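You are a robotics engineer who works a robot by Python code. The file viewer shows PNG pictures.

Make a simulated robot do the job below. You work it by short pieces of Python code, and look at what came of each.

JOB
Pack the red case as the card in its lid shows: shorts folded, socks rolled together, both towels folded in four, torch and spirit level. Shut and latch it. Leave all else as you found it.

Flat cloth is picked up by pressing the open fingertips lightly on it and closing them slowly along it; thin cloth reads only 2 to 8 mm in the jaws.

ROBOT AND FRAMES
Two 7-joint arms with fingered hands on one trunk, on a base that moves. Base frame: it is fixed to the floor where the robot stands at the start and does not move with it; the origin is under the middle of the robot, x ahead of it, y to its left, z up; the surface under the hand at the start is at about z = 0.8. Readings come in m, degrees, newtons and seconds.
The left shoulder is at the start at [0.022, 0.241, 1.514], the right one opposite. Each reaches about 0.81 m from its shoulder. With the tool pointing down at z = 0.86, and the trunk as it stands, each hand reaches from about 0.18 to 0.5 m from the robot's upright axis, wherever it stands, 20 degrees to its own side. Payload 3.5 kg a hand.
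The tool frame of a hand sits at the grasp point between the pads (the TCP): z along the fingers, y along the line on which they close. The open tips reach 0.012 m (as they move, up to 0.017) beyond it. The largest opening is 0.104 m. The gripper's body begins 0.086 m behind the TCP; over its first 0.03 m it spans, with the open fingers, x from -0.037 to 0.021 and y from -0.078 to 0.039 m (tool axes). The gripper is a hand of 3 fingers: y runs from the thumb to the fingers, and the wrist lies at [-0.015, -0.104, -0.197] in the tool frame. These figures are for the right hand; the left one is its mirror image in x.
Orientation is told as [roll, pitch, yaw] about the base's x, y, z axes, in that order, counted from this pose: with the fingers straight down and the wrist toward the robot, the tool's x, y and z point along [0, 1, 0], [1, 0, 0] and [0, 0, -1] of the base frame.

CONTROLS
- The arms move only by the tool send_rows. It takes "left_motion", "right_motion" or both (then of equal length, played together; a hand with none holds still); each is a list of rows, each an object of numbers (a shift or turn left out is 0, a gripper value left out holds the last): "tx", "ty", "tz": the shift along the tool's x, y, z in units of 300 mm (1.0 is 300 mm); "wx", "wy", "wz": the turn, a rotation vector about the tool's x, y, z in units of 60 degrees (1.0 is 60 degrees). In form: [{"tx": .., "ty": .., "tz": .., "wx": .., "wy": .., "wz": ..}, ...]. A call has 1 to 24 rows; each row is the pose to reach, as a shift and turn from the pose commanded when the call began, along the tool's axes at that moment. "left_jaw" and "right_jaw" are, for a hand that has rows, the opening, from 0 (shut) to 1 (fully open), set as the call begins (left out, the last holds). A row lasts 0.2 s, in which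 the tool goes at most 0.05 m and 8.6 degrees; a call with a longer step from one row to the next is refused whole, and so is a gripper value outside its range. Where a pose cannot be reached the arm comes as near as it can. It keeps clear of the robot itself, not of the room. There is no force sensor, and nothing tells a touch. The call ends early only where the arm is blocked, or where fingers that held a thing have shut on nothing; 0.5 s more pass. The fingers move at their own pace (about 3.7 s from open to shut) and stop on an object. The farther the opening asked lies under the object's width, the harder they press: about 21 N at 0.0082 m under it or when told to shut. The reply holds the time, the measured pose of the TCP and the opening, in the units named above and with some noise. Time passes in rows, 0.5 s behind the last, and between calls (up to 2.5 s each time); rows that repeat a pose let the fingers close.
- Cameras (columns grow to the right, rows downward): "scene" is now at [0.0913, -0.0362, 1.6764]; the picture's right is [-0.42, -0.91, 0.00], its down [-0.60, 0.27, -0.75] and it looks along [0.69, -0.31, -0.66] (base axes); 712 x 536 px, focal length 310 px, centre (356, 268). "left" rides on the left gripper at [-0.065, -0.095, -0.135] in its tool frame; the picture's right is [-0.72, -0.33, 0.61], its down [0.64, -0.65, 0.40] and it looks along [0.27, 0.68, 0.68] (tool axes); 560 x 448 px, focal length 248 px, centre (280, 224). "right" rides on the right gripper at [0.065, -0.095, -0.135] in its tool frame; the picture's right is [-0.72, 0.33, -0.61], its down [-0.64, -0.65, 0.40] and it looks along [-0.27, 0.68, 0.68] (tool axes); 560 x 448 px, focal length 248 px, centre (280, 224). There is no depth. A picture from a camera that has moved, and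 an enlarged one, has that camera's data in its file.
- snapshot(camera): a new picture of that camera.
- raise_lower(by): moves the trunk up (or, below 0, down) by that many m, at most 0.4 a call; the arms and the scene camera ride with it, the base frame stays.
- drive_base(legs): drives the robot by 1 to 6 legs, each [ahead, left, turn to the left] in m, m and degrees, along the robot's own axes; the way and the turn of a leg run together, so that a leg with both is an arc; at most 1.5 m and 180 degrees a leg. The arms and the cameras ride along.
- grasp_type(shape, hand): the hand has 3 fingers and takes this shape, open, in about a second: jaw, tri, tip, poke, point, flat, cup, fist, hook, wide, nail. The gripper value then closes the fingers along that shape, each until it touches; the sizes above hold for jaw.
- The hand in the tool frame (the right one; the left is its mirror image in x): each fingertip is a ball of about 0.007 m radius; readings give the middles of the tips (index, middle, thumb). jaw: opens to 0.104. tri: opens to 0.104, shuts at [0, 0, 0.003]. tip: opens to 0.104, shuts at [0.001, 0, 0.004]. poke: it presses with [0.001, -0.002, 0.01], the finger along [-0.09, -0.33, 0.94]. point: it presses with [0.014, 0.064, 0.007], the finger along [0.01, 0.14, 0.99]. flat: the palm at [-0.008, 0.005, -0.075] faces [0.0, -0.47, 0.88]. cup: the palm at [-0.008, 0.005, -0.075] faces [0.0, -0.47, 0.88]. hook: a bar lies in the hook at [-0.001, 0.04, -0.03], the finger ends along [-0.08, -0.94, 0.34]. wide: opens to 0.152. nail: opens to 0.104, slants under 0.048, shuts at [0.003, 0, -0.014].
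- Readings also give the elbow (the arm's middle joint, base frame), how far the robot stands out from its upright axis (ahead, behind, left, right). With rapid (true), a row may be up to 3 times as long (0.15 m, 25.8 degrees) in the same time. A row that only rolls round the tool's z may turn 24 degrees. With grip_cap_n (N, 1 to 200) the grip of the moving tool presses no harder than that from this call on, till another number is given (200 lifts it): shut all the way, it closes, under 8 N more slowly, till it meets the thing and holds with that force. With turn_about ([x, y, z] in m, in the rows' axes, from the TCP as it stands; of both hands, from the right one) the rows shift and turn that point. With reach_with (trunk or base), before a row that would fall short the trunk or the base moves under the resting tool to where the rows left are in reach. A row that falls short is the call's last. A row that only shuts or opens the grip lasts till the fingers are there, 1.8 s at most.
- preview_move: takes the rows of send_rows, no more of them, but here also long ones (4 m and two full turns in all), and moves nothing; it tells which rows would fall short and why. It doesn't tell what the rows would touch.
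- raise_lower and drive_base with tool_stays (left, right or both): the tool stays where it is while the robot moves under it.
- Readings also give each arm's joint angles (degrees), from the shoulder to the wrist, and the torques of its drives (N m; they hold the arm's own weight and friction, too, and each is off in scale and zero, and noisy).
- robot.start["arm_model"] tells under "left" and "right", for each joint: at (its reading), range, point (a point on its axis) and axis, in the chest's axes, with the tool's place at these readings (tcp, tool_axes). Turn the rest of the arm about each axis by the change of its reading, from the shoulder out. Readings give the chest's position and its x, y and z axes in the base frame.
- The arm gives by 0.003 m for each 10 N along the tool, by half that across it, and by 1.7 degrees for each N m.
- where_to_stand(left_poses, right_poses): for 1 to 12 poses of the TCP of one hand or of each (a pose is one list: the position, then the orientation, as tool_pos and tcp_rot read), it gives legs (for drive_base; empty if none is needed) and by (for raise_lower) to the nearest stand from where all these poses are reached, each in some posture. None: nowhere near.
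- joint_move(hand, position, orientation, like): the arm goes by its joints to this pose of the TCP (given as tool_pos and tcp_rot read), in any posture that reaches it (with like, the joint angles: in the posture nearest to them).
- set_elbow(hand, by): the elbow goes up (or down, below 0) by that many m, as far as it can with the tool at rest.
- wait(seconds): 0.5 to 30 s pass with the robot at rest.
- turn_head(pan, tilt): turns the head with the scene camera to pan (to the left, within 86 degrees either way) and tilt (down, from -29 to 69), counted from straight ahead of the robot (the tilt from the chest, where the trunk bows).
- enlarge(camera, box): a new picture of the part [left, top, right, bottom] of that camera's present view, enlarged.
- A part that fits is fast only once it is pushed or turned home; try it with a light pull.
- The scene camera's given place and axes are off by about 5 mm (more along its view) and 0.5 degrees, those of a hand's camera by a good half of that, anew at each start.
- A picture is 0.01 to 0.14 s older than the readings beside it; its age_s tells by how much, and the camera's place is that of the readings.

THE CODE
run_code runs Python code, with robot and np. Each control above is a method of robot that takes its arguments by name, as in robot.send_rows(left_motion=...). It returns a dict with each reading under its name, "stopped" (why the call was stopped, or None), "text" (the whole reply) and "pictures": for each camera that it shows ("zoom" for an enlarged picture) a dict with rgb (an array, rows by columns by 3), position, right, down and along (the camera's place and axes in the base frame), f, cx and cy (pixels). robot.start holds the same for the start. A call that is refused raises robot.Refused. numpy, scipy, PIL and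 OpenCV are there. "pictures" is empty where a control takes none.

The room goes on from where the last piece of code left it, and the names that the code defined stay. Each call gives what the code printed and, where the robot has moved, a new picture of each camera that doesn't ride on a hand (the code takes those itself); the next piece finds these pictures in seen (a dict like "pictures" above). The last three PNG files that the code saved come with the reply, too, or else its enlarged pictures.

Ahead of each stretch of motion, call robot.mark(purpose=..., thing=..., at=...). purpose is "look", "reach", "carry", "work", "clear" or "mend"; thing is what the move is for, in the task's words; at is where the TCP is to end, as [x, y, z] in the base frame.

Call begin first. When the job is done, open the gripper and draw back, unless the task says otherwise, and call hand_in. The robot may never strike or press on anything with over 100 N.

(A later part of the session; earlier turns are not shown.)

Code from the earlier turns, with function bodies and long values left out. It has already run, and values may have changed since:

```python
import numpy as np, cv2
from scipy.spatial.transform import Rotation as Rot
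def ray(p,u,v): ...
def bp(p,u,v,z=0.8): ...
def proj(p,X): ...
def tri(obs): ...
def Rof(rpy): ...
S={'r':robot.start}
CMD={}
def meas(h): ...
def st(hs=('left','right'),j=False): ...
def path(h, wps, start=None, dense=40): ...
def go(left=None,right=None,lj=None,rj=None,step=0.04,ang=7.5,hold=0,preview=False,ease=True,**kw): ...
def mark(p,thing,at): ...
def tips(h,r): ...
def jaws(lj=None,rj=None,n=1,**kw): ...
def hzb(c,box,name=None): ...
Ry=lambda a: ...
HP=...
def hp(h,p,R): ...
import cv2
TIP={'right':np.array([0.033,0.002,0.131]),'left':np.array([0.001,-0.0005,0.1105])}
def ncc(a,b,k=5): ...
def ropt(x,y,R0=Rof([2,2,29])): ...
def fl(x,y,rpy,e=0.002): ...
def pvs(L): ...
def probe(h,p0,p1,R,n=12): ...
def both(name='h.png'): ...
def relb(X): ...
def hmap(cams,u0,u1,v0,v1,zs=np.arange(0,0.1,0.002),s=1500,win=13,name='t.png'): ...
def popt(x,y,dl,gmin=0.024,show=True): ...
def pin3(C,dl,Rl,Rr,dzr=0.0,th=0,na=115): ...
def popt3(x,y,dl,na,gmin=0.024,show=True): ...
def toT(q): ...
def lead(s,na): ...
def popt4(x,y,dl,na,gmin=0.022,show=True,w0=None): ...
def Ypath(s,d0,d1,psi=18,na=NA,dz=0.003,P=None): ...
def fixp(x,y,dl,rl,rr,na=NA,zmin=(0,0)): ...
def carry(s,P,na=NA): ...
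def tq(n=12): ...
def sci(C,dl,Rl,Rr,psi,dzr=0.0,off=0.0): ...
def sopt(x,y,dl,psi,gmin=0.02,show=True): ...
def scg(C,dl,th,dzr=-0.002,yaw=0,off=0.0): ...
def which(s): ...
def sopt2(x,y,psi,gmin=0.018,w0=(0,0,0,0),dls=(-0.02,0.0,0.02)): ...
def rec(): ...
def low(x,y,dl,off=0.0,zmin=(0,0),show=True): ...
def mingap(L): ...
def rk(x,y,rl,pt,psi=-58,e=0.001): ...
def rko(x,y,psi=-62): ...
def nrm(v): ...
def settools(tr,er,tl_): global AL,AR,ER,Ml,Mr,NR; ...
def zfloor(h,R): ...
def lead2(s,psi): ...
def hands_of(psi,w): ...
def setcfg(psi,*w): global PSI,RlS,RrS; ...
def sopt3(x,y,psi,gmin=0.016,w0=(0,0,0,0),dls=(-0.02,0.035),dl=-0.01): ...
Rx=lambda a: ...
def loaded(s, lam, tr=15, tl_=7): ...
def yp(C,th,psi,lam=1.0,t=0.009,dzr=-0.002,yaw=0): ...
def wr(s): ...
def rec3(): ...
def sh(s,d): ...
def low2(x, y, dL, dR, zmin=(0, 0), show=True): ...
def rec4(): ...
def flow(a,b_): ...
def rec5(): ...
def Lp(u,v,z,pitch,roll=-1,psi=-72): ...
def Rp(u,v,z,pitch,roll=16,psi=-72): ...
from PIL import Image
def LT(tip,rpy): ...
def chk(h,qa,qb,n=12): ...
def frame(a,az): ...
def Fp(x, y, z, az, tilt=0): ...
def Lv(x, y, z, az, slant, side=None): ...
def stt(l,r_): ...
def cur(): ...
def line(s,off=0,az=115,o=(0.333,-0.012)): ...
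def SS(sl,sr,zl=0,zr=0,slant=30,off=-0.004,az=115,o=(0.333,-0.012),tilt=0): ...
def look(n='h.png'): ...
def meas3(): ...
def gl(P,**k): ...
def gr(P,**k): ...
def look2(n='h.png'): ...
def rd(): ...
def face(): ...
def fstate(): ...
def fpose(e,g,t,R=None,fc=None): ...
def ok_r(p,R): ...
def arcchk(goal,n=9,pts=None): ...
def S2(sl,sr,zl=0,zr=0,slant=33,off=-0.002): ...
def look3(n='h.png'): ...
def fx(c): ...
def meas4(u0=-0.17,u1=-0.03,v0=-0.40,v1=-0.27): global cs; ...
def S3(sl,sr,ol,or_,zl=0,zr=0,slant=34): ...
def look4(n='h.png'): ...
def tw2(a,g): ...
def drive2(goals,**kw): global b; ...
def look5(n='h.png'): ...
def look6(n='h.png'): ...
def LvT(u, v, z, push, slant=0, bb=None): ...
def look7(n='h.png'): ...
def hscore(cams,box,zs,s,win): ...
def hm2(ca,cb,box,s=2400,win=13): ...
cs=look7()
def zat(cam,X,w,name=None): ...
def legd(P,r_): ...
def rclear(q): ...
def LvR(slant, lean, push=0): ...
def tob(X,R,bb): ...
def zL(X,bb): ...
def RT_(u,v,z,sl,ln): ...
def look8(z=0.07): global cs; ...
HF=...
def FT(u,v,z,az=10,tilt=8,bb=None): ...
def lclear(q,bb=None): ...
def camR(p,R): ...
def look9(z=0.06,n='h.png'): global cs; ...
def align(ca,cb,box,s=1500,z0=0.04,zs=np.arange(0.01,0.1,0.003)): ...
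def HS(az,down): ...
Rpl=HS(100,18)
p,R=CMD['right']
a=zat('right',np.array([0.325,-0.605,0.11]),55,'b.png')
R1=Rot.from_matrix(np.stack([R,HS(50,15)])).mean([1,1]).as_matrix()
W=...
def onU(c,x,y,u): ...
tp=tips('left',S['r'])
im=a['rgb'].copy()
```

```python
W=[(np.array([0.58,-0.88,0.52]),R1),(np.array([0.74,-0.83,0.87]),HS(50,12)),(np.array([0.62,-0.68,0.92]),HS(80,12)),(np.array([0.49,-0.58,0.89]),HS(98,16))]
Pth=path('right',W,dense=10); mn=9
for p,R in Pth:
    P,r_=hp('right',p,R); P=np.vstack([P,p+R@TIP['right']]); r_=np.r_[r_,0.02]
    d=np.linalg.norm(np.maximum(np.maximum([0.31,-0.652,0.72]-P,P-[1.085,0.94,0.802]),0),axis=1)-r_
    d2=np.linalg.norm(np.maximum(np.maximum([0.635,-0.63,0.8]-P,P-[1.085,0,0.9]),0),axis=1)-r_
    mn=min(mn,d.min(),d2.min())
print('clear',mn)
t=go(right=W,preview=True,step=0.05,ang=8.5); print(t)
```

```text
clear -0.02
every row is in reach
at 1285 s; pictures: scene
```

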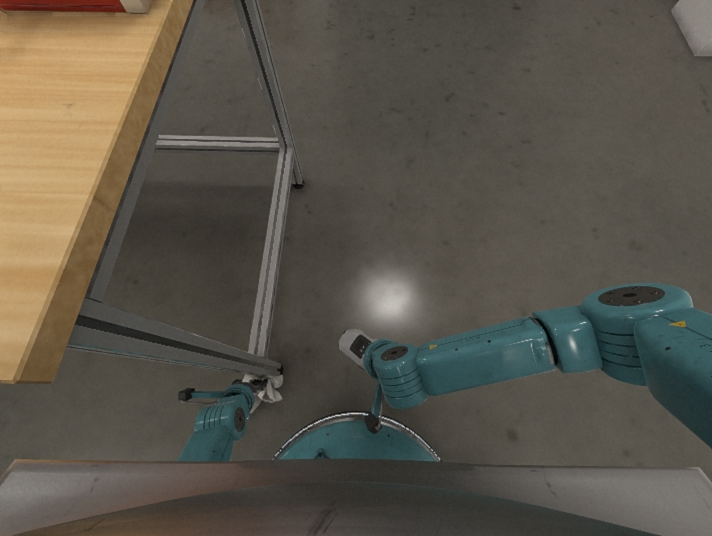

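```python
def tabclear(W,h='right',tip=True):
    mn=9
    for p,R in path(h,W,dense=10):
        P,r_=hp(h,p,R)
        if tip: P=np.vstack([P,p+R@TIP[h]]); r_=np.r_[r_,0.02]
        d=np.linalg.norm(np.maximum(np.maximum([0.31,-0.652,0.72]-P,P-[1.085,0.94,0.802]),0),axis=1)-r_
        d2=np.linalg.norm(np.maximum(np.maximum([0.635,-0.63,0.8]-P,P-[1.085,0,0.9]),0),axis=1)-r_
        mn=min(mn,d.min(),d2.min())
    return mn
W=[(np.array([0.58,-0.88,0.52]),R1),(np.array([0.72,-0.86,0.87]),HS(52,12)),(np.array([0.56,-0.73,0.92]),HS(86,12)),(np.array([0.485,-0.57,0.885]),HS(98,16))]
cl_=tabclear(W); t=go(right=W,preview=True,step=0.05,ang=8.5); print(cl_,t)
if cl_>0.02 and 'every' in t:
    r=go(right=W,step=0.048,ang=8.3); st(j=True); rd()
    a=hzb('right',[60,150,360,390],'b.png'); c1=zat('scene',np.array([0.315,-0.605,0.115]),36,'a.png')
```

```text
-0.01456728593398458 every row is in reach
at 1285 s; pictures: scene
```

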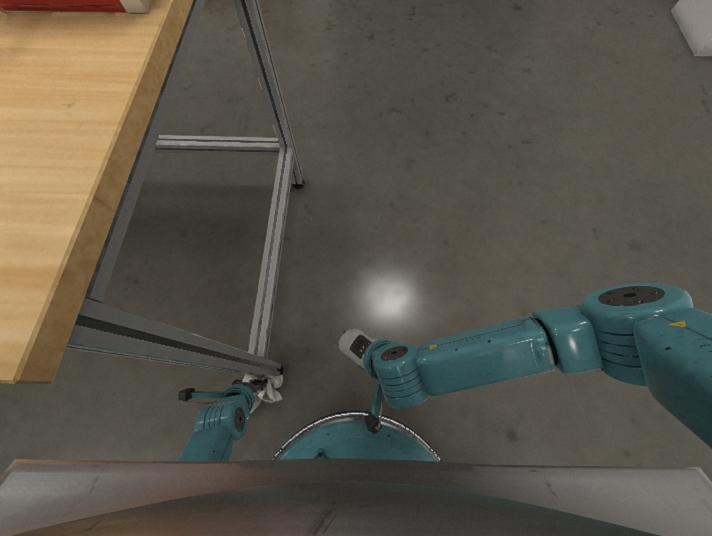

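```python
W=[(np.array([0.58,-0.9,0.52]),R1),(np.array([0.68,-0.9,0.88]),HS(55,12)),(np.array([0.52,-0.76,0.93]),HS(90,12)),(np.array([0.485,-0.57,0.885]),HS(98,16))]
cl_=tabclear(W); t=go(right=W,preview=True,step=0.05,ang=8.5); print(cl_,t)
if cl_>0.02 and 'every' in t:
    r=go(right=W,step=0.048,ang=8.3); st(j=True); rd()
    a=hzb('right',[60,150,360,390],'b.png'); c1=zat('scene',np.array([0.315,-0.605,0.115]),36,'a.png')
```

```text
0.0360719945460382 every row is in reach
left T [ 0.3898 -0.606   0.2132] rpy [   0.5   66.  -177.6] err mm [-2.2  0.2 -0.9] w 0.096
   q [-0.4, -2.3, 3.6, 69.6, 9.6, -12.2, 167.0] tq [1.24, -0.24, -0.33, 5.18, 0.03, 1.34, -0.09] elbow [ 0.0929 -0.6412  0.618 ]
right T [ 0.486  -0.5698  0.885 ] rpy [73.9 -0.2  8.1] err mm [1.  0.2 0. ] w 0.013
   q [106.7, -9.1, -77.2, 110.2, 17.3, -65.5, 143.8] tq [14.35, -2.46, 9.07, 1.9, -0.69, 0.4, 0.02] elbow [ 0.5131 -1.0233  0.844 ]
t 1291.5 base [ 0.0318 -0.8752  2.    ] chest z 0.906
1291.5 L [5.18, 0.03, 1.34, -0.09] R [1.9, -0.69, 0.4, 0.02] mid [0.0108, 0.1065, -0.0188] w 0.013
at 1292 s; pictures: scene, b.png, a.png
```

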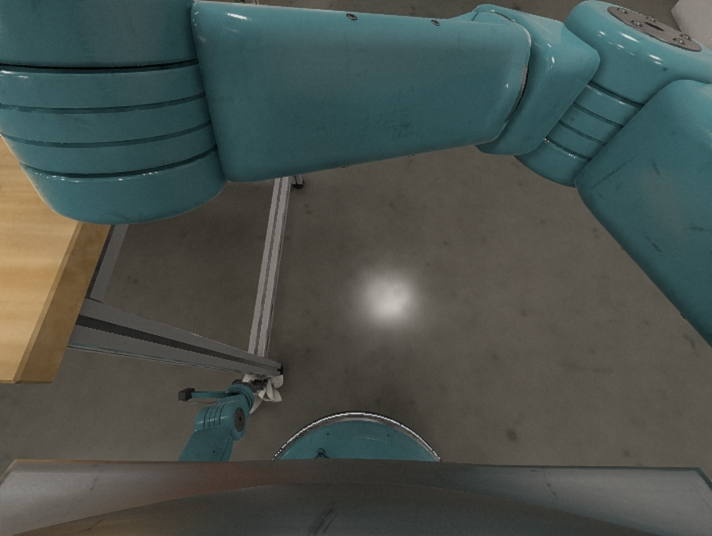

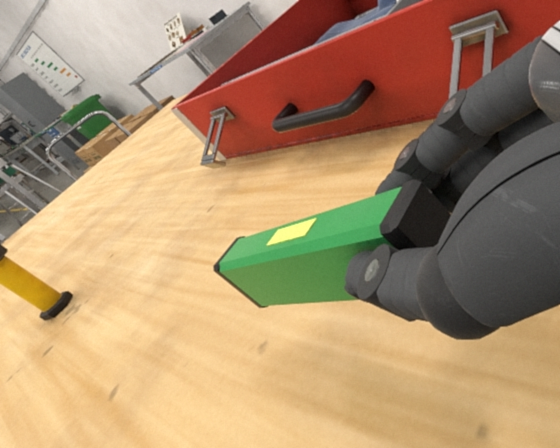

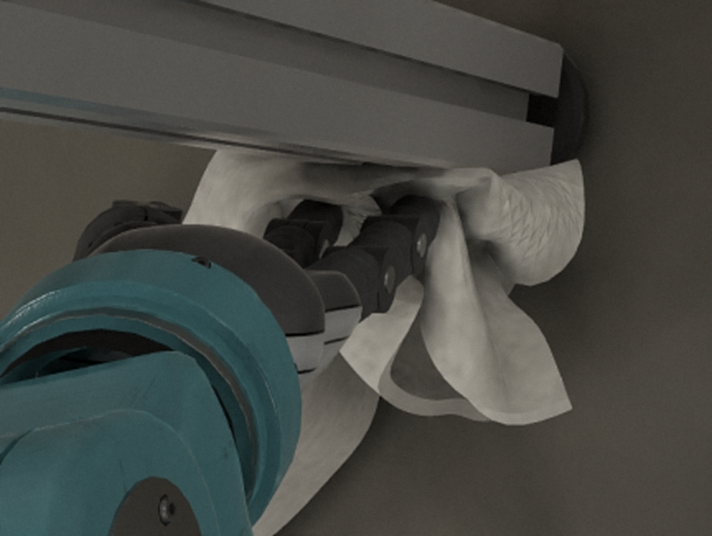

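```python
W=[(np.array([0.482,-0.545,0.858]),HS(100,17)),(np.array([0.482,-0.545,0.829]),HS(100,17))]
print(go(right=W,preview=True))
r=go(right=W,step=0.015); st(['right'],j=True)
jaws(rj=0.06,n=2); st(['right'])
a=hzb('right',[60,150,360,390],'b.png')
```

```text
every row is in reach
right T [ 0.4828 -0.5446  0.8297] rpy [73.1 -0.2  9.9] err mm [0.8 0.4 0.7] w 0.0126
   q [106.3, -11.0, -86.8, 104.4, 11.2, -58.1, 150.9] tq [12.83, -3.3, 8.55, 1.36, -0.58, 0.26, -0.05] elbow [ 0.5091 -1.0133  0.837 ]
t 1294.5 base [ 0.0318 -0.8752  2.    ] chest z 0.9057
right T [ 0.4826 -0.5445  0.8296] rpy [73.1 -0.1  9.9] err mm [0.6 0.5 0.6] w 0.059
t 1296.6 base [ 0.0318 -0.8752  2.    ] chest z 0.9057
at 1297 s; pictures: scene, b.png
```

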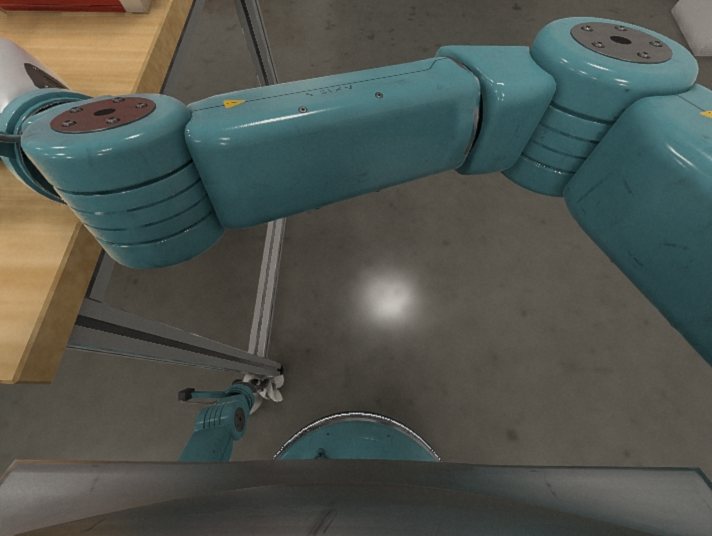

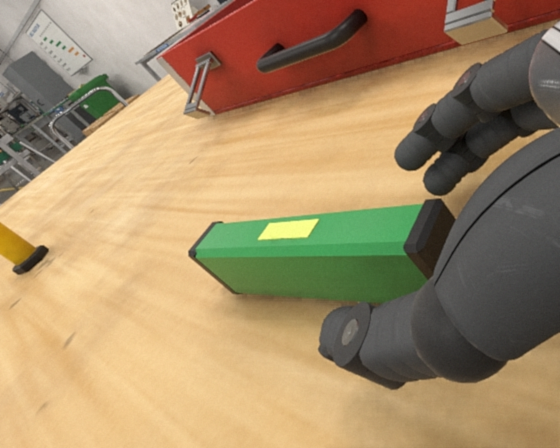

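```python
LEVEL=np.array([0.485,-0.49])
p,R=CMD['right']; Rd=Rof([0,-10,55])
R1=Rot.from_matrix(np.stack([Rd,HS(55,15)])).mean([1,1]).as_matrix()
W=[(p+[0,-0.02,0.055],R),(np.array([0.52,-0.76,0.92]),HS(90,12)),(np.array([0.66,-0.87,0.84]),HS(55,18)),(np.array([0.56,-0.86,0.52]),R1),(np.array([0.34,-0.83,0.27]),Rd)]
cl_=tabclear(W[1:],tip=False); t=go(right=W,preview=True,step=0.05,ang=8.5); print(cl_,t)
if 'every' in t:
    mark('mend','white towel',W[-1][0])
    r=go(right=W,step=0.048,ang=8.3,rj=0.06); st(j=True); rd()
    a=zat('right',np.array([0.315,-0.6,0.1]),70,'b.png')
```

```text
0.007311160865515538 right hand would fall short: row 24 (row 24: the arm would meet the robot's body; short by 0.023 m and 4.0 degrees; no clear posture reaches the last pose from here; it does with the base 0.0 m ahead and 0.1 to the left; it does with the tool turned by [-14.0, 6.0, 0.0] degrees about the base axes; with reach_with the robot looks for a place from which the rows are in reach)
at 1298 s; pictures: scene
```

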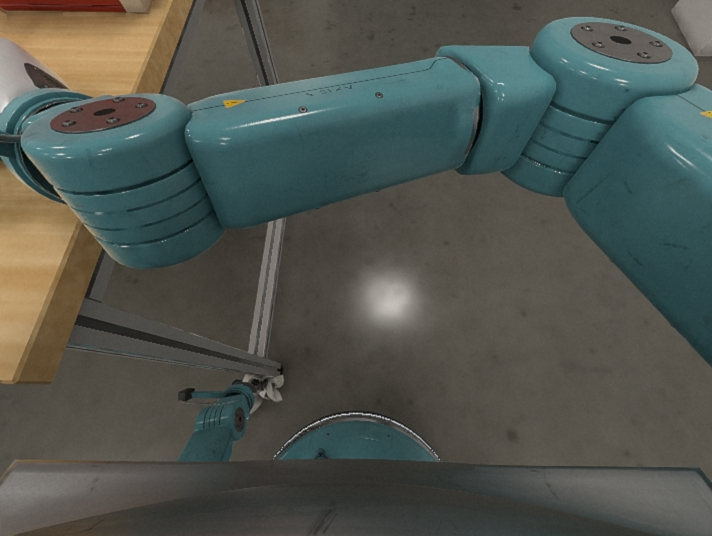

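```python
Rd=Rof([-7.5,10.3,53.2])
R1=Rot.from_matrix(np.stack([Rd,HS(55,15)])).mean([1,1]).as_matrix()
W=[(p+[0,-0.02,0.055],R),(np.array([0.52,-0.76,0.92]),HS(90,12)),(np.array([0.66,-0.87,0.84]),HS(55,18)),(np.array([0.56,-0.87,0.52]),R1),(np.array([0.375,-0.87,0.29]),Rd)]
t=go(right=W,preview=True,step=0.05,ang=8.5); print(t)
if 'every' in t:
    mark('mend','white towel',W[-1][0])
    r=go(right=W,step=0.048,ang=8.3,rj=0.06); st(j=True); rd()
    a=zat('right',np.array([0.315,-0.6,0.11]),60,'b.png')
```

```text
every row is in reach
left T [ 0.3899 -0.6062  0.213 ] rpy [   0.5   66.  -177.6] err mm [-2.2  0.1 -1.1] w 0.096
   q [-0.4, -2.2, 3.6, 69.4, 9.6, -12.0, 167.0] tq [0.88, -0.27, -0.08, 5.42, -0.05, 1.33, -0.1] elbow [ 0.0929 -0.6412  0.618 ]
right T [ 0.3749 -0.8694  0.2903] rpy [-7.4 10.2 53.1] err mm [-0.1  0.6  0.3] w 0.059
   q [68.3, 10.9, -124.3, 90.9, -1.0, -58.1, 74.4] tq [8.7, -2.48, 4.07, 4.74, -0.24, -0.05, -0.02] elbow [ 0.409  -1.1366  0.656 ]
t 1304.0 base [ 0.0318 -0.8752  2.    ] chest z 0.9061
1304.0 L [5.42, -0.05, 1.33, -0.1] R [4.74, -0.24, -0.05, -0.02] mid [0.0116, 0.1066, -0.0201] w 0.059
at 1304 s; pictures: scene, b.png
```

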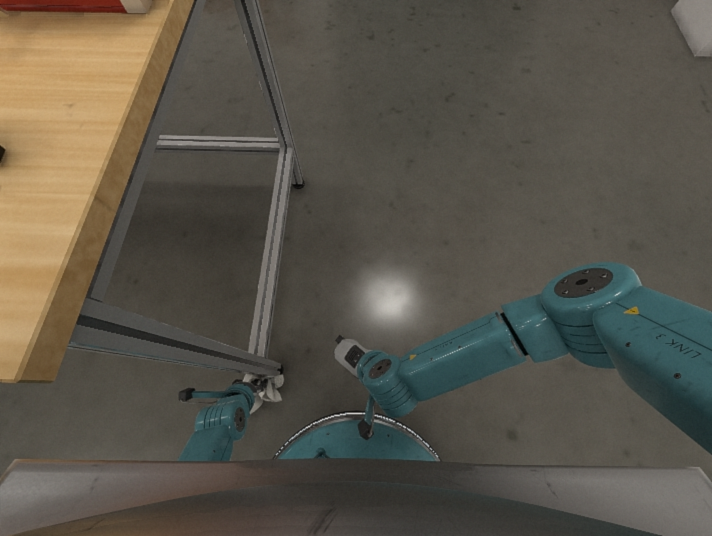

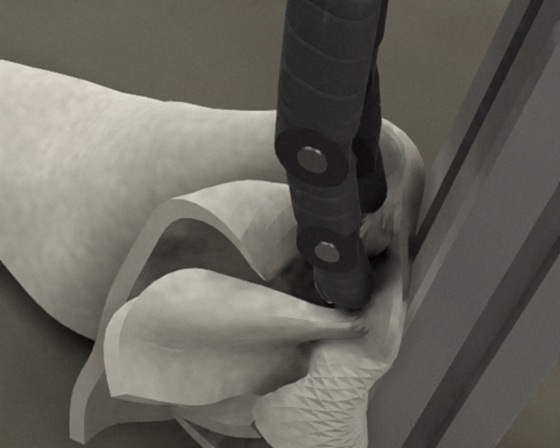

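```python
def drag(dz,step=0.01,du=0):
    global a
    a0=a; pl,Rl=CMD['left']; pr,Rr=CMD['right']
    go(left=[(pl+[du,0,dz],Rl)],right=[(pr+[0,0,dz],Rr)],step=step); st(['left'],j=True); rd()
    tp=tips('left',S['r']); print(tp[:2],S['r']['left_fingertips'][:2])
    a=zat('right',np.array([0.315,-0.6,tp[1][2]-0.014]),60); Image.fromarray(np.hstack([a0['rgb'],a['rgb']])).save('b.png')
drag(0.06)
```

```text
left T [ 0.3901 -0.6061  0.2731] rpy [   0.7   66.  -177.5] err mm [-1.9  0.1 -1. ] w 0.096
   q [-9.6, -2.3, 2.6, 90.4, 4.3, -23.5, 173.2] tq [-0.35, -0.49, -0.14, 6.3, 0.05, 1.34, -0.13] elbow [ 0.0507 -0.6426  0.641 ]
t 1306.9 base [ 0.0318 -0.8752  2.    ] chest z 0.9062
1306.9 L [6.3, 0.05, 1.34, -0.13] R [4.69, -0.22, 0.12, 0.02] mid [0.0116, 0.1066, -0.0201] w 0.059
[[ 0.3281 -0.5965  0.1958]
 [ 0.3288 -0.6201  0.1839]] [[-0.012, 0.0956, -0.0249], [0.0116, 0.1066, -0.0201]]
at 1307 s; pictures: scene, b.png
```

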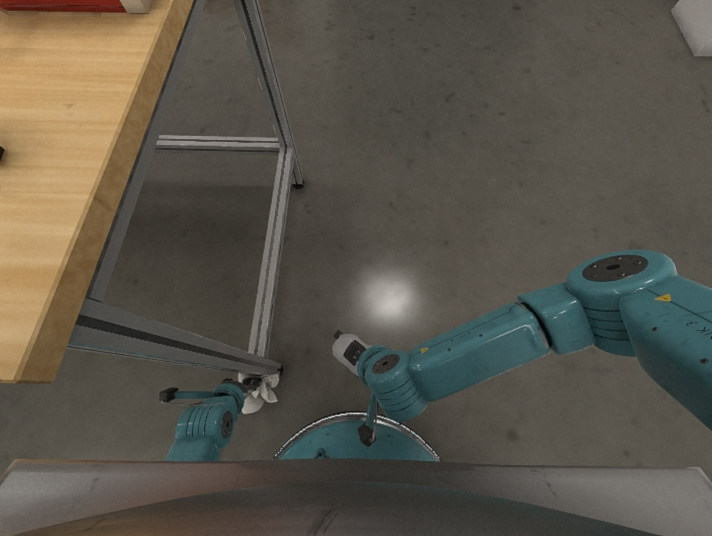

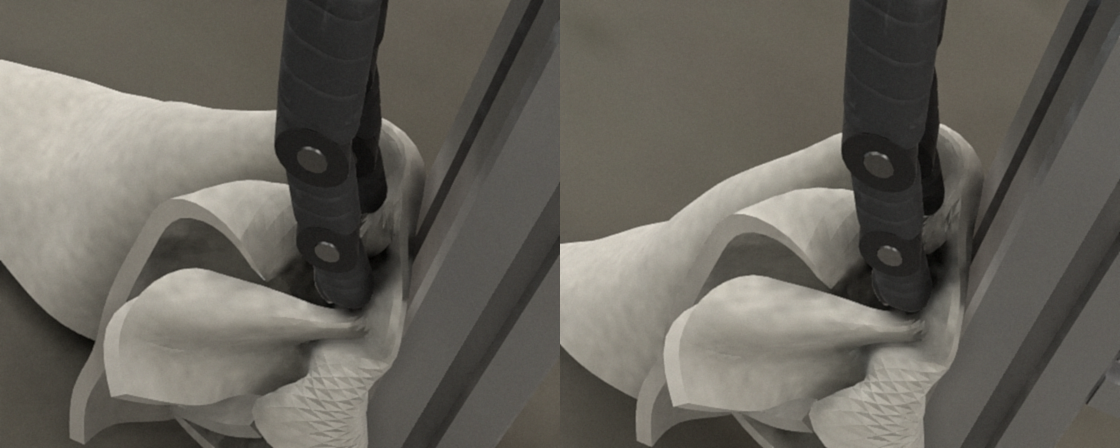

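```python
pl,Rl=CMD['left']; pr,Rr=CMD['right']
t=go(left=[(pl+[0,0,0.216],Rl)],preview=True,step=0.02); print(t)
print(go(right=[(pr+[0,0,0.11],Rr)],preview=True))
c1=zat('scene',np.array([0.35,-0.61,0.3]),70,'a.png')
```

```text
every row is in reach
every row is in reach
at 1307 s; pictures: scene, a.png
```

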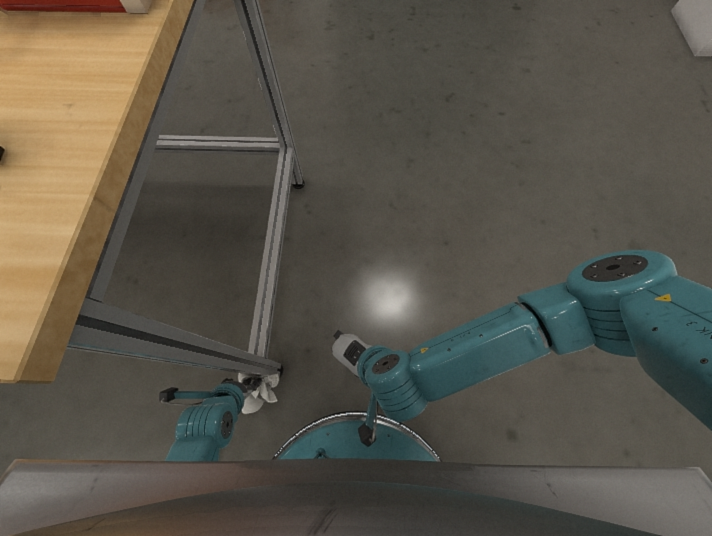

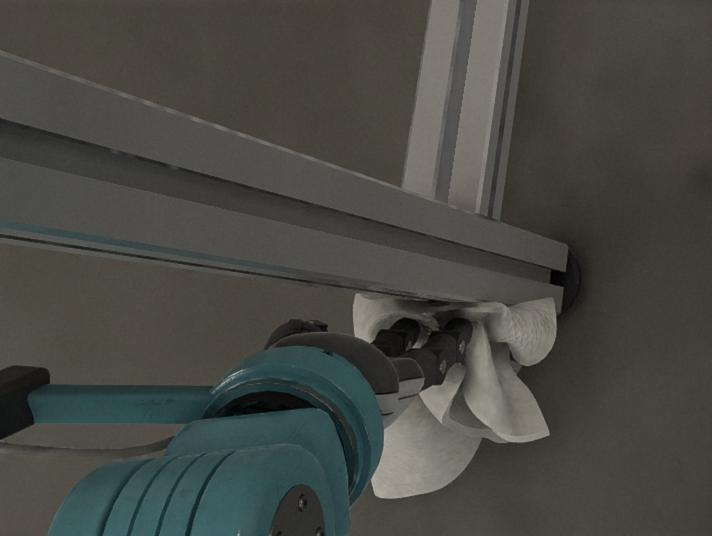

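```python
drag(0.108,step=0.016)
tp=S['r']['left_joint torques'][5]
if tp>0.95:
    pl,Rl=CMD['left']; go(left=[(pl+[0,0,0.108],Rl)],step=0.016); st(['left'],j=True); rd(); tp=tips('left',S['r']); print(tp[:2],S['r']['left_fingertips'][:2])
    a=zat('right',np.array([0.315,-0.6,0.3]),130,'h.png')
```

```text
left T [ 0.3903 -0.6059  0.3815] rpy [   0.7   66.  -177.5] err mm [-1.7  0.3 -0.6] w 0.096
   q [-21.1, -4.2, 3.0, 119.4, 3.5, -41.1, 172.8] tq [-1.36, -0.25, -0.16, 6.66, 0.09, 1.34, -0.11] elbow [ 0.0034 -0.6543  0.68  ]
t 1309.2 base [ 0.0318 -0.8752  2.    ] chest z 0.9071
1309.2 L [6.66, 0.09, 1.34, -0.11] R [4.83, -0.29, 0.08, 0.01] mid [0.0109, 0.1052, -0.0187] w 0.059
[[ 0.3279 -0.5973  0.3038]
 [ 0.3309 -0.6192  0.2931]] [[-0.0111, 0.0962, -0.0252], [0.0109, 0.1052, -0.0187]]
left T [ 0.3907 -0.6062  0.4889] rpy [   0.7   66.  -177.5] err mm [-1.4  0.  -1.2] w 0.096
   q [-28.0, -6.2, 2.9, 143.8, 3.0, -58.6, 172.2] tq [-1.99, -0.65, -0.55, 7.53, 0.13, 1.63, -0.12] elbow [-0.0204 -0.6657  0.706 ]
t 1311.6 base [ 0.0318 -0.8752  2.    ] chest z 0.9063
1311.6 L [7.53, 0.13, 1.63, -0.12] R [5.08, -0.25, 0.06, 0.01] mid [0.0109, 0.106, -0.0194] w 0.059
[[ 0.328  -0.5965  0.4114]
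 [ 0.3302 -0.6195  0.4   ]] [[-0.0121, 0.0961, -0.0255], [0.0109, 0.106, -0.0194]]
at 1312 s; pictures: scene, b.png, h.png
```

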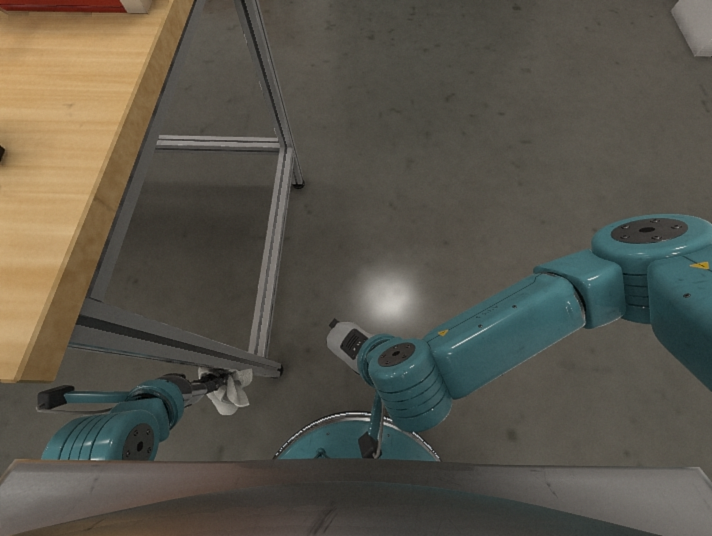

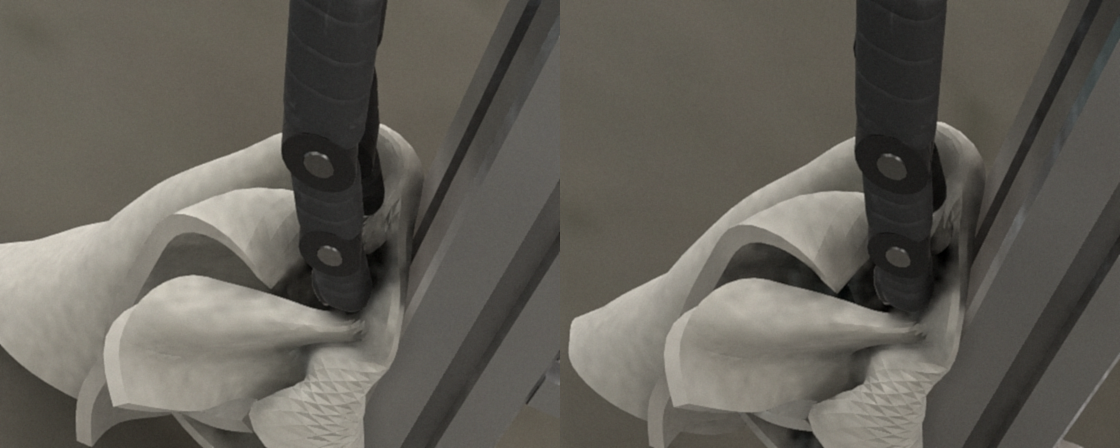

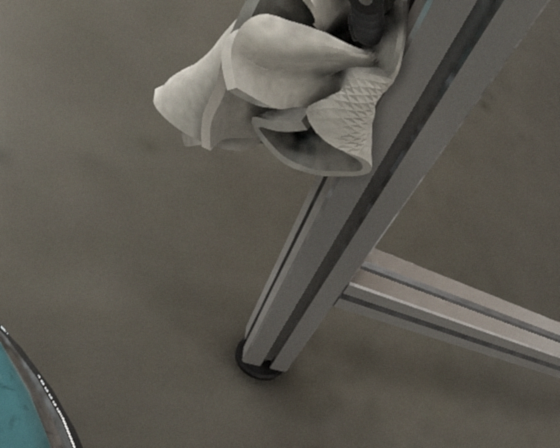

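```python
X=np.array([0.29,-0.6,0.32]); c1=zat('scene',X,45,'a.png'); a=zat('right',X,95); c3=zat('left',X,85); Image.fromarray(np.hstack([a['rgb'],c3['rgb']])).save('h.png')
for c in (c1,a,c3): print(c['position'])
```

```text
[ 0.3183 -0.8671  1.0049]
[ 0.2746 -0.8768  0.591 ]
[ 0.302  -0.5446  0.6328]
at 1312 s; pictures: a.png, h.png
```

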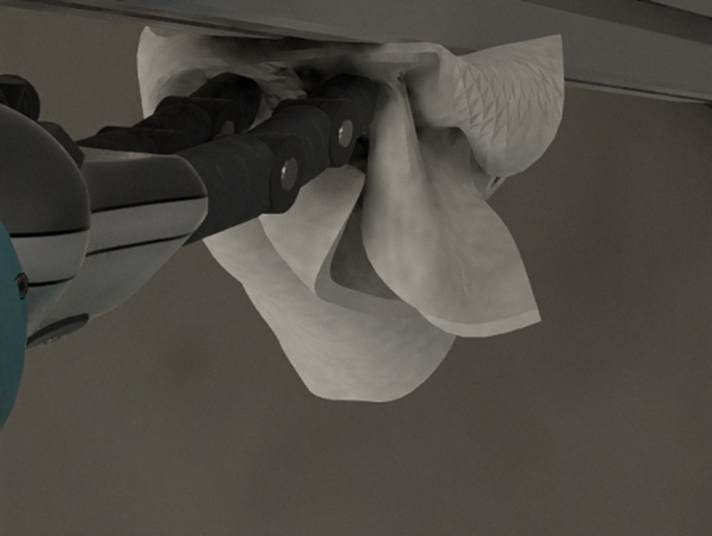

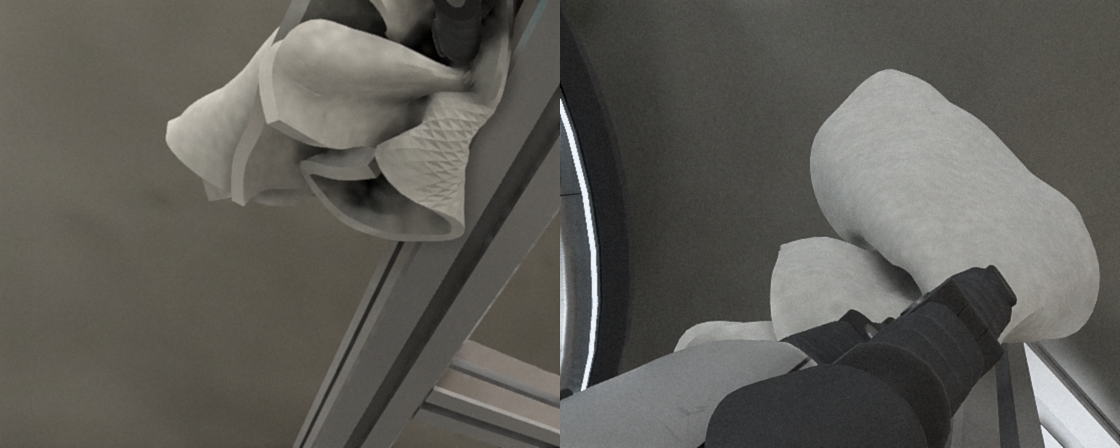

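```python
print('flap corner',tri([(c1,540,320),(a,268,122)]))
print('lobe tip',tri([(c1,318,397),(a,168,125),(c3,330,70)]))
print('lobe tip2',tri([(c1,400,398),(c3,252,150)]))
print('tube end',tri([(c1,561,36),(a,463,232)]))
print('sheet',tri([(c1,315,290),(c3,220,245)]))
print('flap top',tri([(c1,440,325),(a,265,50),(c3,118,345)]))
box=(0.2,0.36,-0.68,-0.5)
zs=np.arange(0.2,0.43,0.002)
ca=align(c1,c3,box,z0=0.33,zs=np.arange(0.24,0.42,0.004))
for x,y in ((330,70),(300,130),(340,180),(400,220),(470,260)):
    print((x,y),[np.round(proj(c1,bp(c3,x,y,z))).tolist() for z in (0.24,0.28,0.32,0.36)],bp(c3,x,y,0.32))
```

```text
flap corner (array([ 0.284 , -0.6664,  0.3755]), [array([ 0.9, -2.6]), array([-2.2, -1.5])])
lobe tip (array([ 0.2549, -0.5567,  0.2308]), [array([-8.8, -9.5]), array([-0.4,  4.3]), array([-6.6, -2.7])])
lobe tip2 (array([ 0.2585, -0.5974,  0.2687]), [array([ 2.1, -8. ]), array([-3.6, -4.3])])
tube end (array([ 0.3481, -0.656 ,  0.3603]), [array([ 0.7, -1.2]), array([-0.7, -0.7])])
sheet (array([ 0.2852, -0.6094,  0.3699]), [array([-2.3,  9.7]), array([5.3, 5.6])])
flap top (array([ 0.2818, -0.6486,  0.3841]), [array([11.2,  0.8]), array([ 4.9, -4.5]), array([ 0.8, -5.1])])
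(330, 70) [[293.0, 376.0], [230.0, 367.0], [160.0, 358.0], [82.0, 348.0]] [ 0.2674 -0.5529  0.32  ]
(300, 130) [[387.0, 352.0], [319.0, 345.0], [244.0, 337.0], [160.0, 329.0]] [ 0.2731 -0.5733  0.32  ]
(340, 180) [[408.0, 257.0], [340.0, 255.0], [264.0, 253.0], [179.0, 250.0]] [ 0.2932 -0.5744  0.32  ]
(400, 220) [[399.0, 147.0], [333.0, 151.0], [259.0, 155.0], [175.0, 160.0]] [ 0.3168 -0.5679  0.32  ]
(470, 260) [[381.0, 24.0], [316.0, 34.0], [244.0, 45.0], [163.0, 58.0]] [ 0.3439 -0.5584  0.32  ]
at 1312 s; pictures: none, as the robot has not moved
```

```python
def SD(az,down,roll=0):
    z=np.array([np.cos(np.radians(az))*np.cos(np.radians(down)),np.sin(np.radians(az))*np.cos(np.radians(down)),-np.sin(np.radians(down))]); x=nrm(np.cross(z,[0,0,1])); R=np.c_[x,np.cross(z,x),z]; return R@Rot.from_euler('z',roll,degrees=True).as_matrix()
pl,Rl=meas('left'); PL=pl+HF[:,:3]@Rl.T; PL=np.vstack([PL,(PL[0]+PL[4])/2,(PL[1]+PL[4])/2,PL[0]*0.75+PL[4]*0.25]); rL=np.r_[HF[:,3],0.011,0.011,0.009]
HO=HP.copy(); HO[:2,1]=0.034; HO[2:4,1]=0.052; HO[6,1]=-0.034; HO[7,1]=-0.052
G=np.array([0.294,-0.638,0.372])
for az,dn in ((100,0),(108,0),(108,-10),(115,5)):
    R=SD(az,dn); P=G+HO[:,:3]@R.T
    d=(np.linalg.norm(P[:,None]-PL[None],axis=2)-HO[:,3:4]-rL[None]).min()
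    W=[(G-R[:,2]*0.08+[0,0,0.0],R),(G,R)]
    print(az,dn,'hand gap',d.round(3),'leg',legd(P,HO[:,3]).min().round(3),go(right=W,preview=True))
```

```text
100 0 hand gap 0.023 leg 0.035 every row is in reach
108 0 hand gap 0.023 leg 0.035 every row is in reach
108 -10 hand gap 0.025 leg 0.032 every row is in reach
115 5 hand gap 0.023 leg 0.035 every row is in reach
at 1312 s; pictures: scene
```

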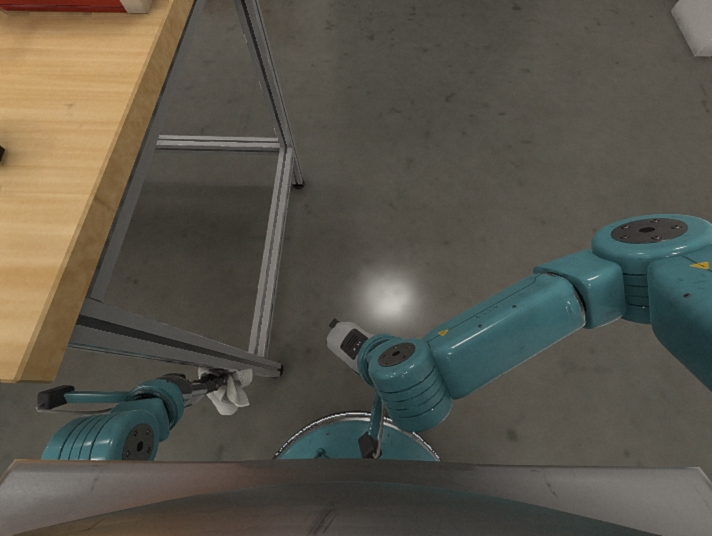

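```python
Rg=SD(104,0)
pr,Rr=CMD['right']; mid=Rot.from_matrix(np.stack([Rr,Rg])).mean().as_matrix()
W=[(np.array([0.37,-0.8,0.41]),mid),(G-Rg[:,2]*0.07,Rg)]
mn=[9,9]
for p,R in path('right',W,dense=12):
    P=p+HO[:,:3]@R.T; mn=[min(mn[0],(np.linalg.norm(P[:,None]-PL[None],axis=2)-HO[:,3:4]-rL[None]).min()),min(mn[1],legd(P,HO[:,3]).min())]
t=go(right=W+[(G,Rg)],preview=True); print(mn,t,np.degrees(Rot.from_matrix(Rg@Rr.T).magnitude()))
if min(mn)>0.02 and 'every' in t:
    r=go(right=W,rj=0.055,ang=8.3); st(j=True); rd()
    X=np.array([0.3,-0.65,0.37]); c1=zat('scene',X,45,'a.png'); a=zat('right',X,90,'b.png')
```

```text
[np.float64(0.07131652738494287), np.float64(0.06531201028506109)] every row is in reach 147.0925217128741
left T [ 0.3904 -0.6062  0.4891] rpy [   0.6   65.9 -177.5] err mm [-1.7  0.1 -1. ] w 0.0
   q [-28.0, -6.2, 2.9, 143.9, 3.0, -58.9, 172.2] tq [-1.87, -0.34, -0.53, 7.14, 0.21, 1.85, -0.13] elbow [-0.0204 -0.6657  0.706 ]
right T [ 0.311  -0.7054  0.3722] rpy [-118.2   89.8  165.6] err mm [0.1 0.5 0.2] w 0.0546
   q [33.1, 11.4, -72.9, 79.5, 60.0, -32.6, 113.0] tq [3.27, -4.36, 1.32, 6.72, 0.25, 0.29, -0.05] elbow [ 0.2613 -1.1397  0.597 ]
t 1315.9 base [ 0.0318 -0.8752  2.    ] chest z 0.9063
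1315.9 L [7.14, 0.21, 1.85, -0.13] R [6.72, 0.25, 0.29, -0.05] mid [0.0109, 0.106, -0.0194] w 0.0546
at 1316 s; pictures: scene, a.png, b.png
```

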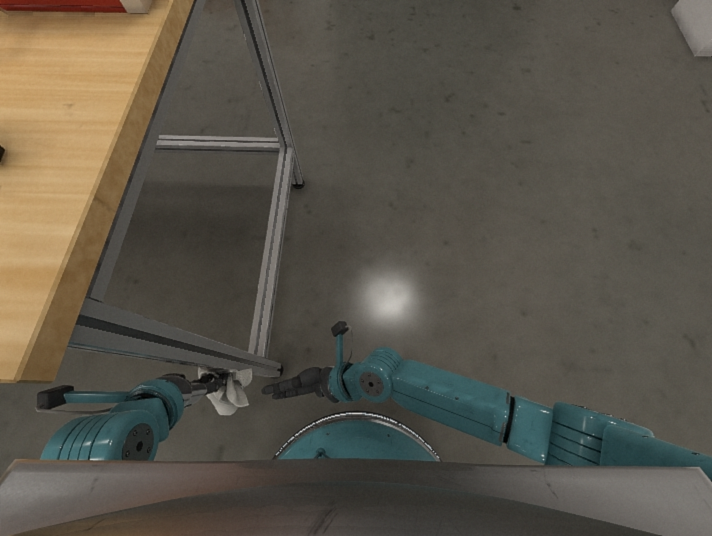

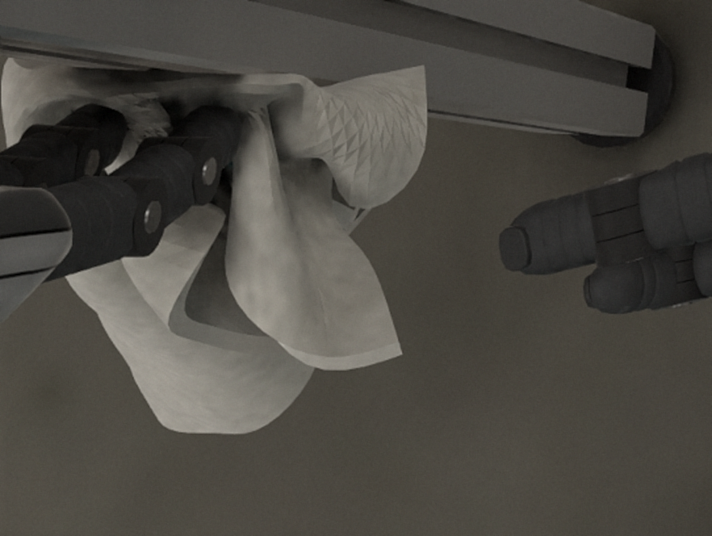

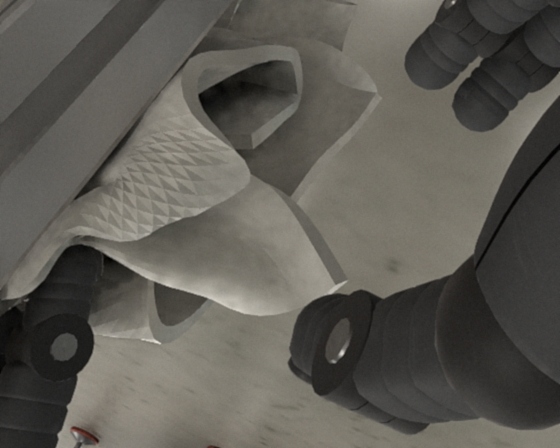

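```python
print('flap corner',tri([(c1,402,353),(a,345,283)]))
print('flap top',tri([(c1,275,335),(a,268,313)]))
print('flap low',tri([(c1,350,232),(a,280,192)]))
print('tube',tri([(c1,425,66),(a,188,62)]))
im=a['rgb'].copy()
for X in ([0.294,-0.638,0.372],[0.294,-0.638,0.405],[0.294,-0.638,0.34],[0.294,-0.66,0.372]):
    x,y=proj(a,np.array(X)); cv2.circle(im,(int(x),int(y)),3,(255,0,0),-1)
Image.fromarray(im).save('b.png')
```

```text
flap corner (array([ 0.2838, -0.6654,  0.3772]), [array([-2. , -2.7]), array([3. , 0.8])])
flap top (array([ 0.2853, -0.6392,  0.3856]), [array([2.8, 4.7]), array([-4.6, -1.3])])
flap low (array([ 0.3065, -0.6457,  0.3621]), [array([ 5.9, 10.5]), array([-10.4,  -3.1])])
tube (array([ 0.3487, -0.6543,  0.3579]), [array([-0.5, -1.6]), array([1.6, 0.7])])
at 1316 s; pictures: b.png
```

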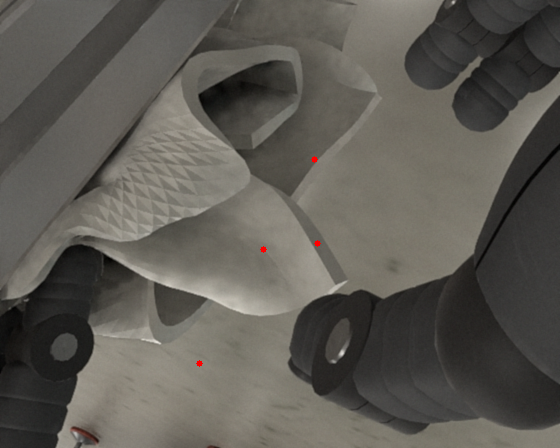

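```python
G=np.array([0.297,-0.63,0.373]); P=G+HO[:,:3]@Rg.T
print((np.linalg.norm(P[:,None]-PL[None],axis=2)-HO[:,3:4]-rL[None]).min(),go(right=[(G,Rg)],preview=True))
mark('mend','white towel',G)
r=go(right=[(G,Rg)],step=0.02)
jaws(rj=0.0,n=3,grip_cap_n=22); st(); rd()
X=np.array([0.3,-0.64,0.37]); c1=zat('scene',X,45,'a.png'); a=zat('right',X,90,'b.png')
```

```text
0.016841876420994176 every row is in reach
left T [ 0.3908 -0.6062  0.4897] rpy [   0.7   66.  -177.5] err mm [-1.3 -0.  -0.4] w 0.0
right T [ 0.2972 -0.63    0.3732] rpy [ -81.8   89.9 -158.1] err mm [0.2 0.  0.2] w 0.0
t 1320.8 base [ 0.0318 -0.8752  2.    ] chest z 0.9063
1320.8 L [6.18, 0.2, 1.45, -0.1] R [6.57, 0.26, 0.33, -0.07] mid [0.0109, 0.106, -0.0194] w 0.0
at 1321 s; pictures: scene, a.png, b.png
```

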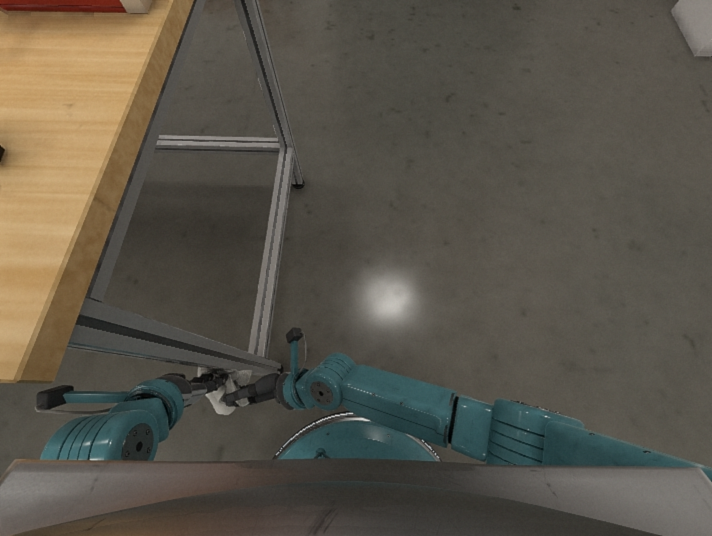

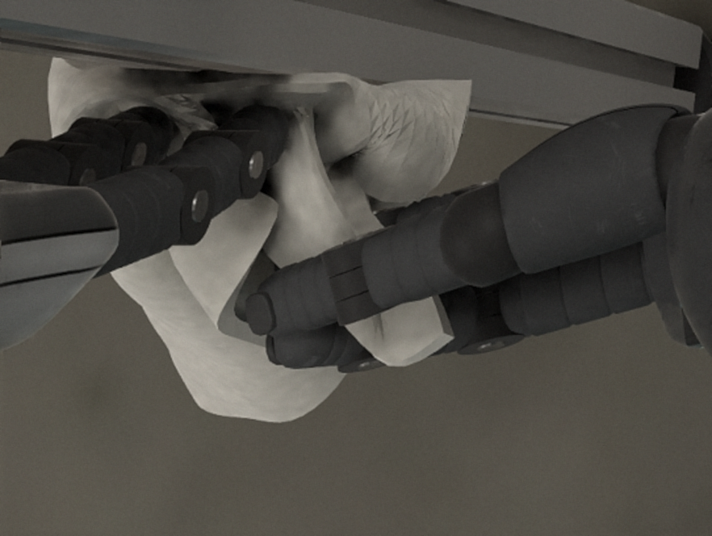

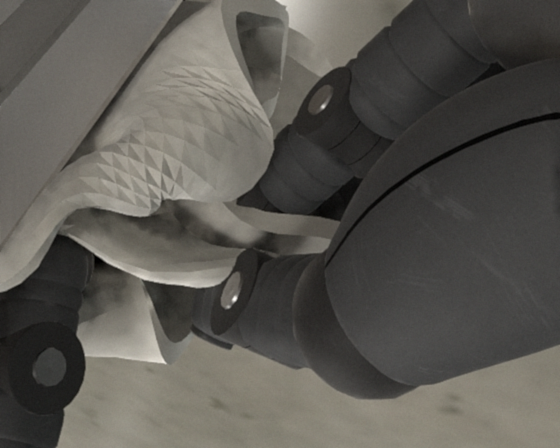

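```python
print(S['r']['right_fingertips'],S['r']['right_width'])
X=G; c1=zat('scene',X,22,'a.png'); a=zat('right',X,45); c3=zat('left',X,45); Image.fromarray(np.hstack([a['rgb'],c3['rgb']])).save('h.png')
```

```text
[[0.0067, 0.0003, 0.0032], [-0.0115, -0.004, 0.003], [-0.0026, -0.0096, 0.0032]] 0.0
at 1323 s; pictures: a.png, h.png
```

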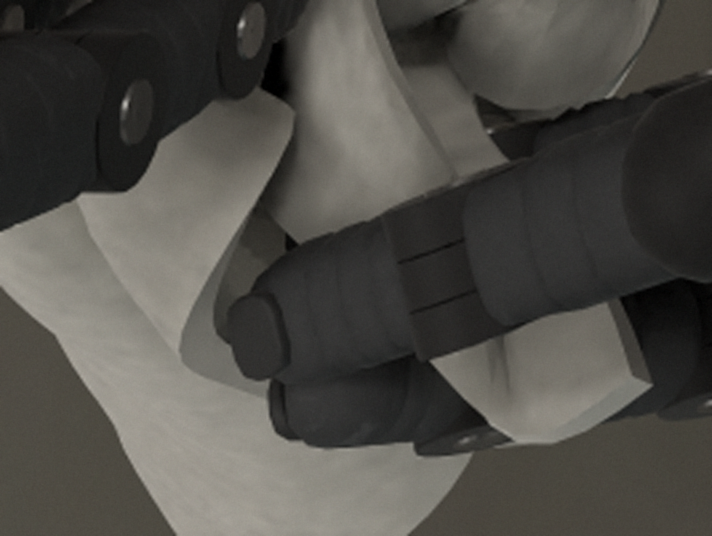

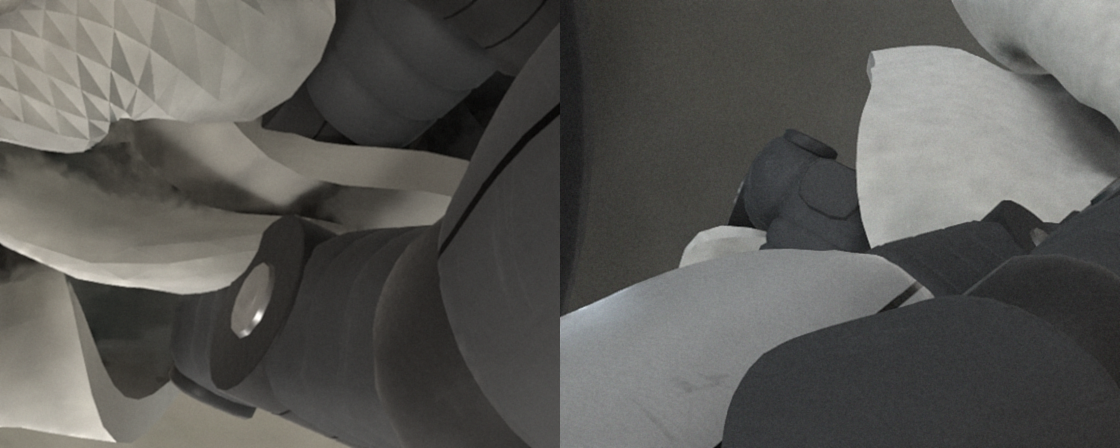

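```python
G2=G-Rg[:,2]*0.019+Rg[:,0]*0.002+[0,0,0.002]
jaws(rj=0.03,n=1)
r=go(right=[(G2,Rg)],step=0.012)
a=zat('right',G2,50); 
jaws(rj=0.0,n=2,grip_cap_n=22); st(['right']); rd(); print(S['r']['right_fingertips'])
c1=zat('scene',G2,22,'a.png'); a2=zat('right',G2,50); Image.fromarray(np.hstack([a['rgb'],a2['rgb']])).save('h.png')
```

```text
right T [ 0.3029 -0.647   0.3747] rpy [-112.9   89.9  170.9] err mm [-0.6  1.  -0.3] w 0.0
t 1328.1 base [ 0.0318 -0.8752  2.    ] chest z 0.9063
1328.1 L [6.72, 0.21, 1.55, -0.09] R [6.59, 0.25, 0.13, -0.11] mid [0.0101, 0.1056, -0.0191] w 0.0
[[0.0057, 0.0023, 0.0036], [-0.0075, 0.005, 0.005], [-0.0011, -0.0076, 0.0038]]
at 1328 s; pictures: scene, a.png, h.png
```

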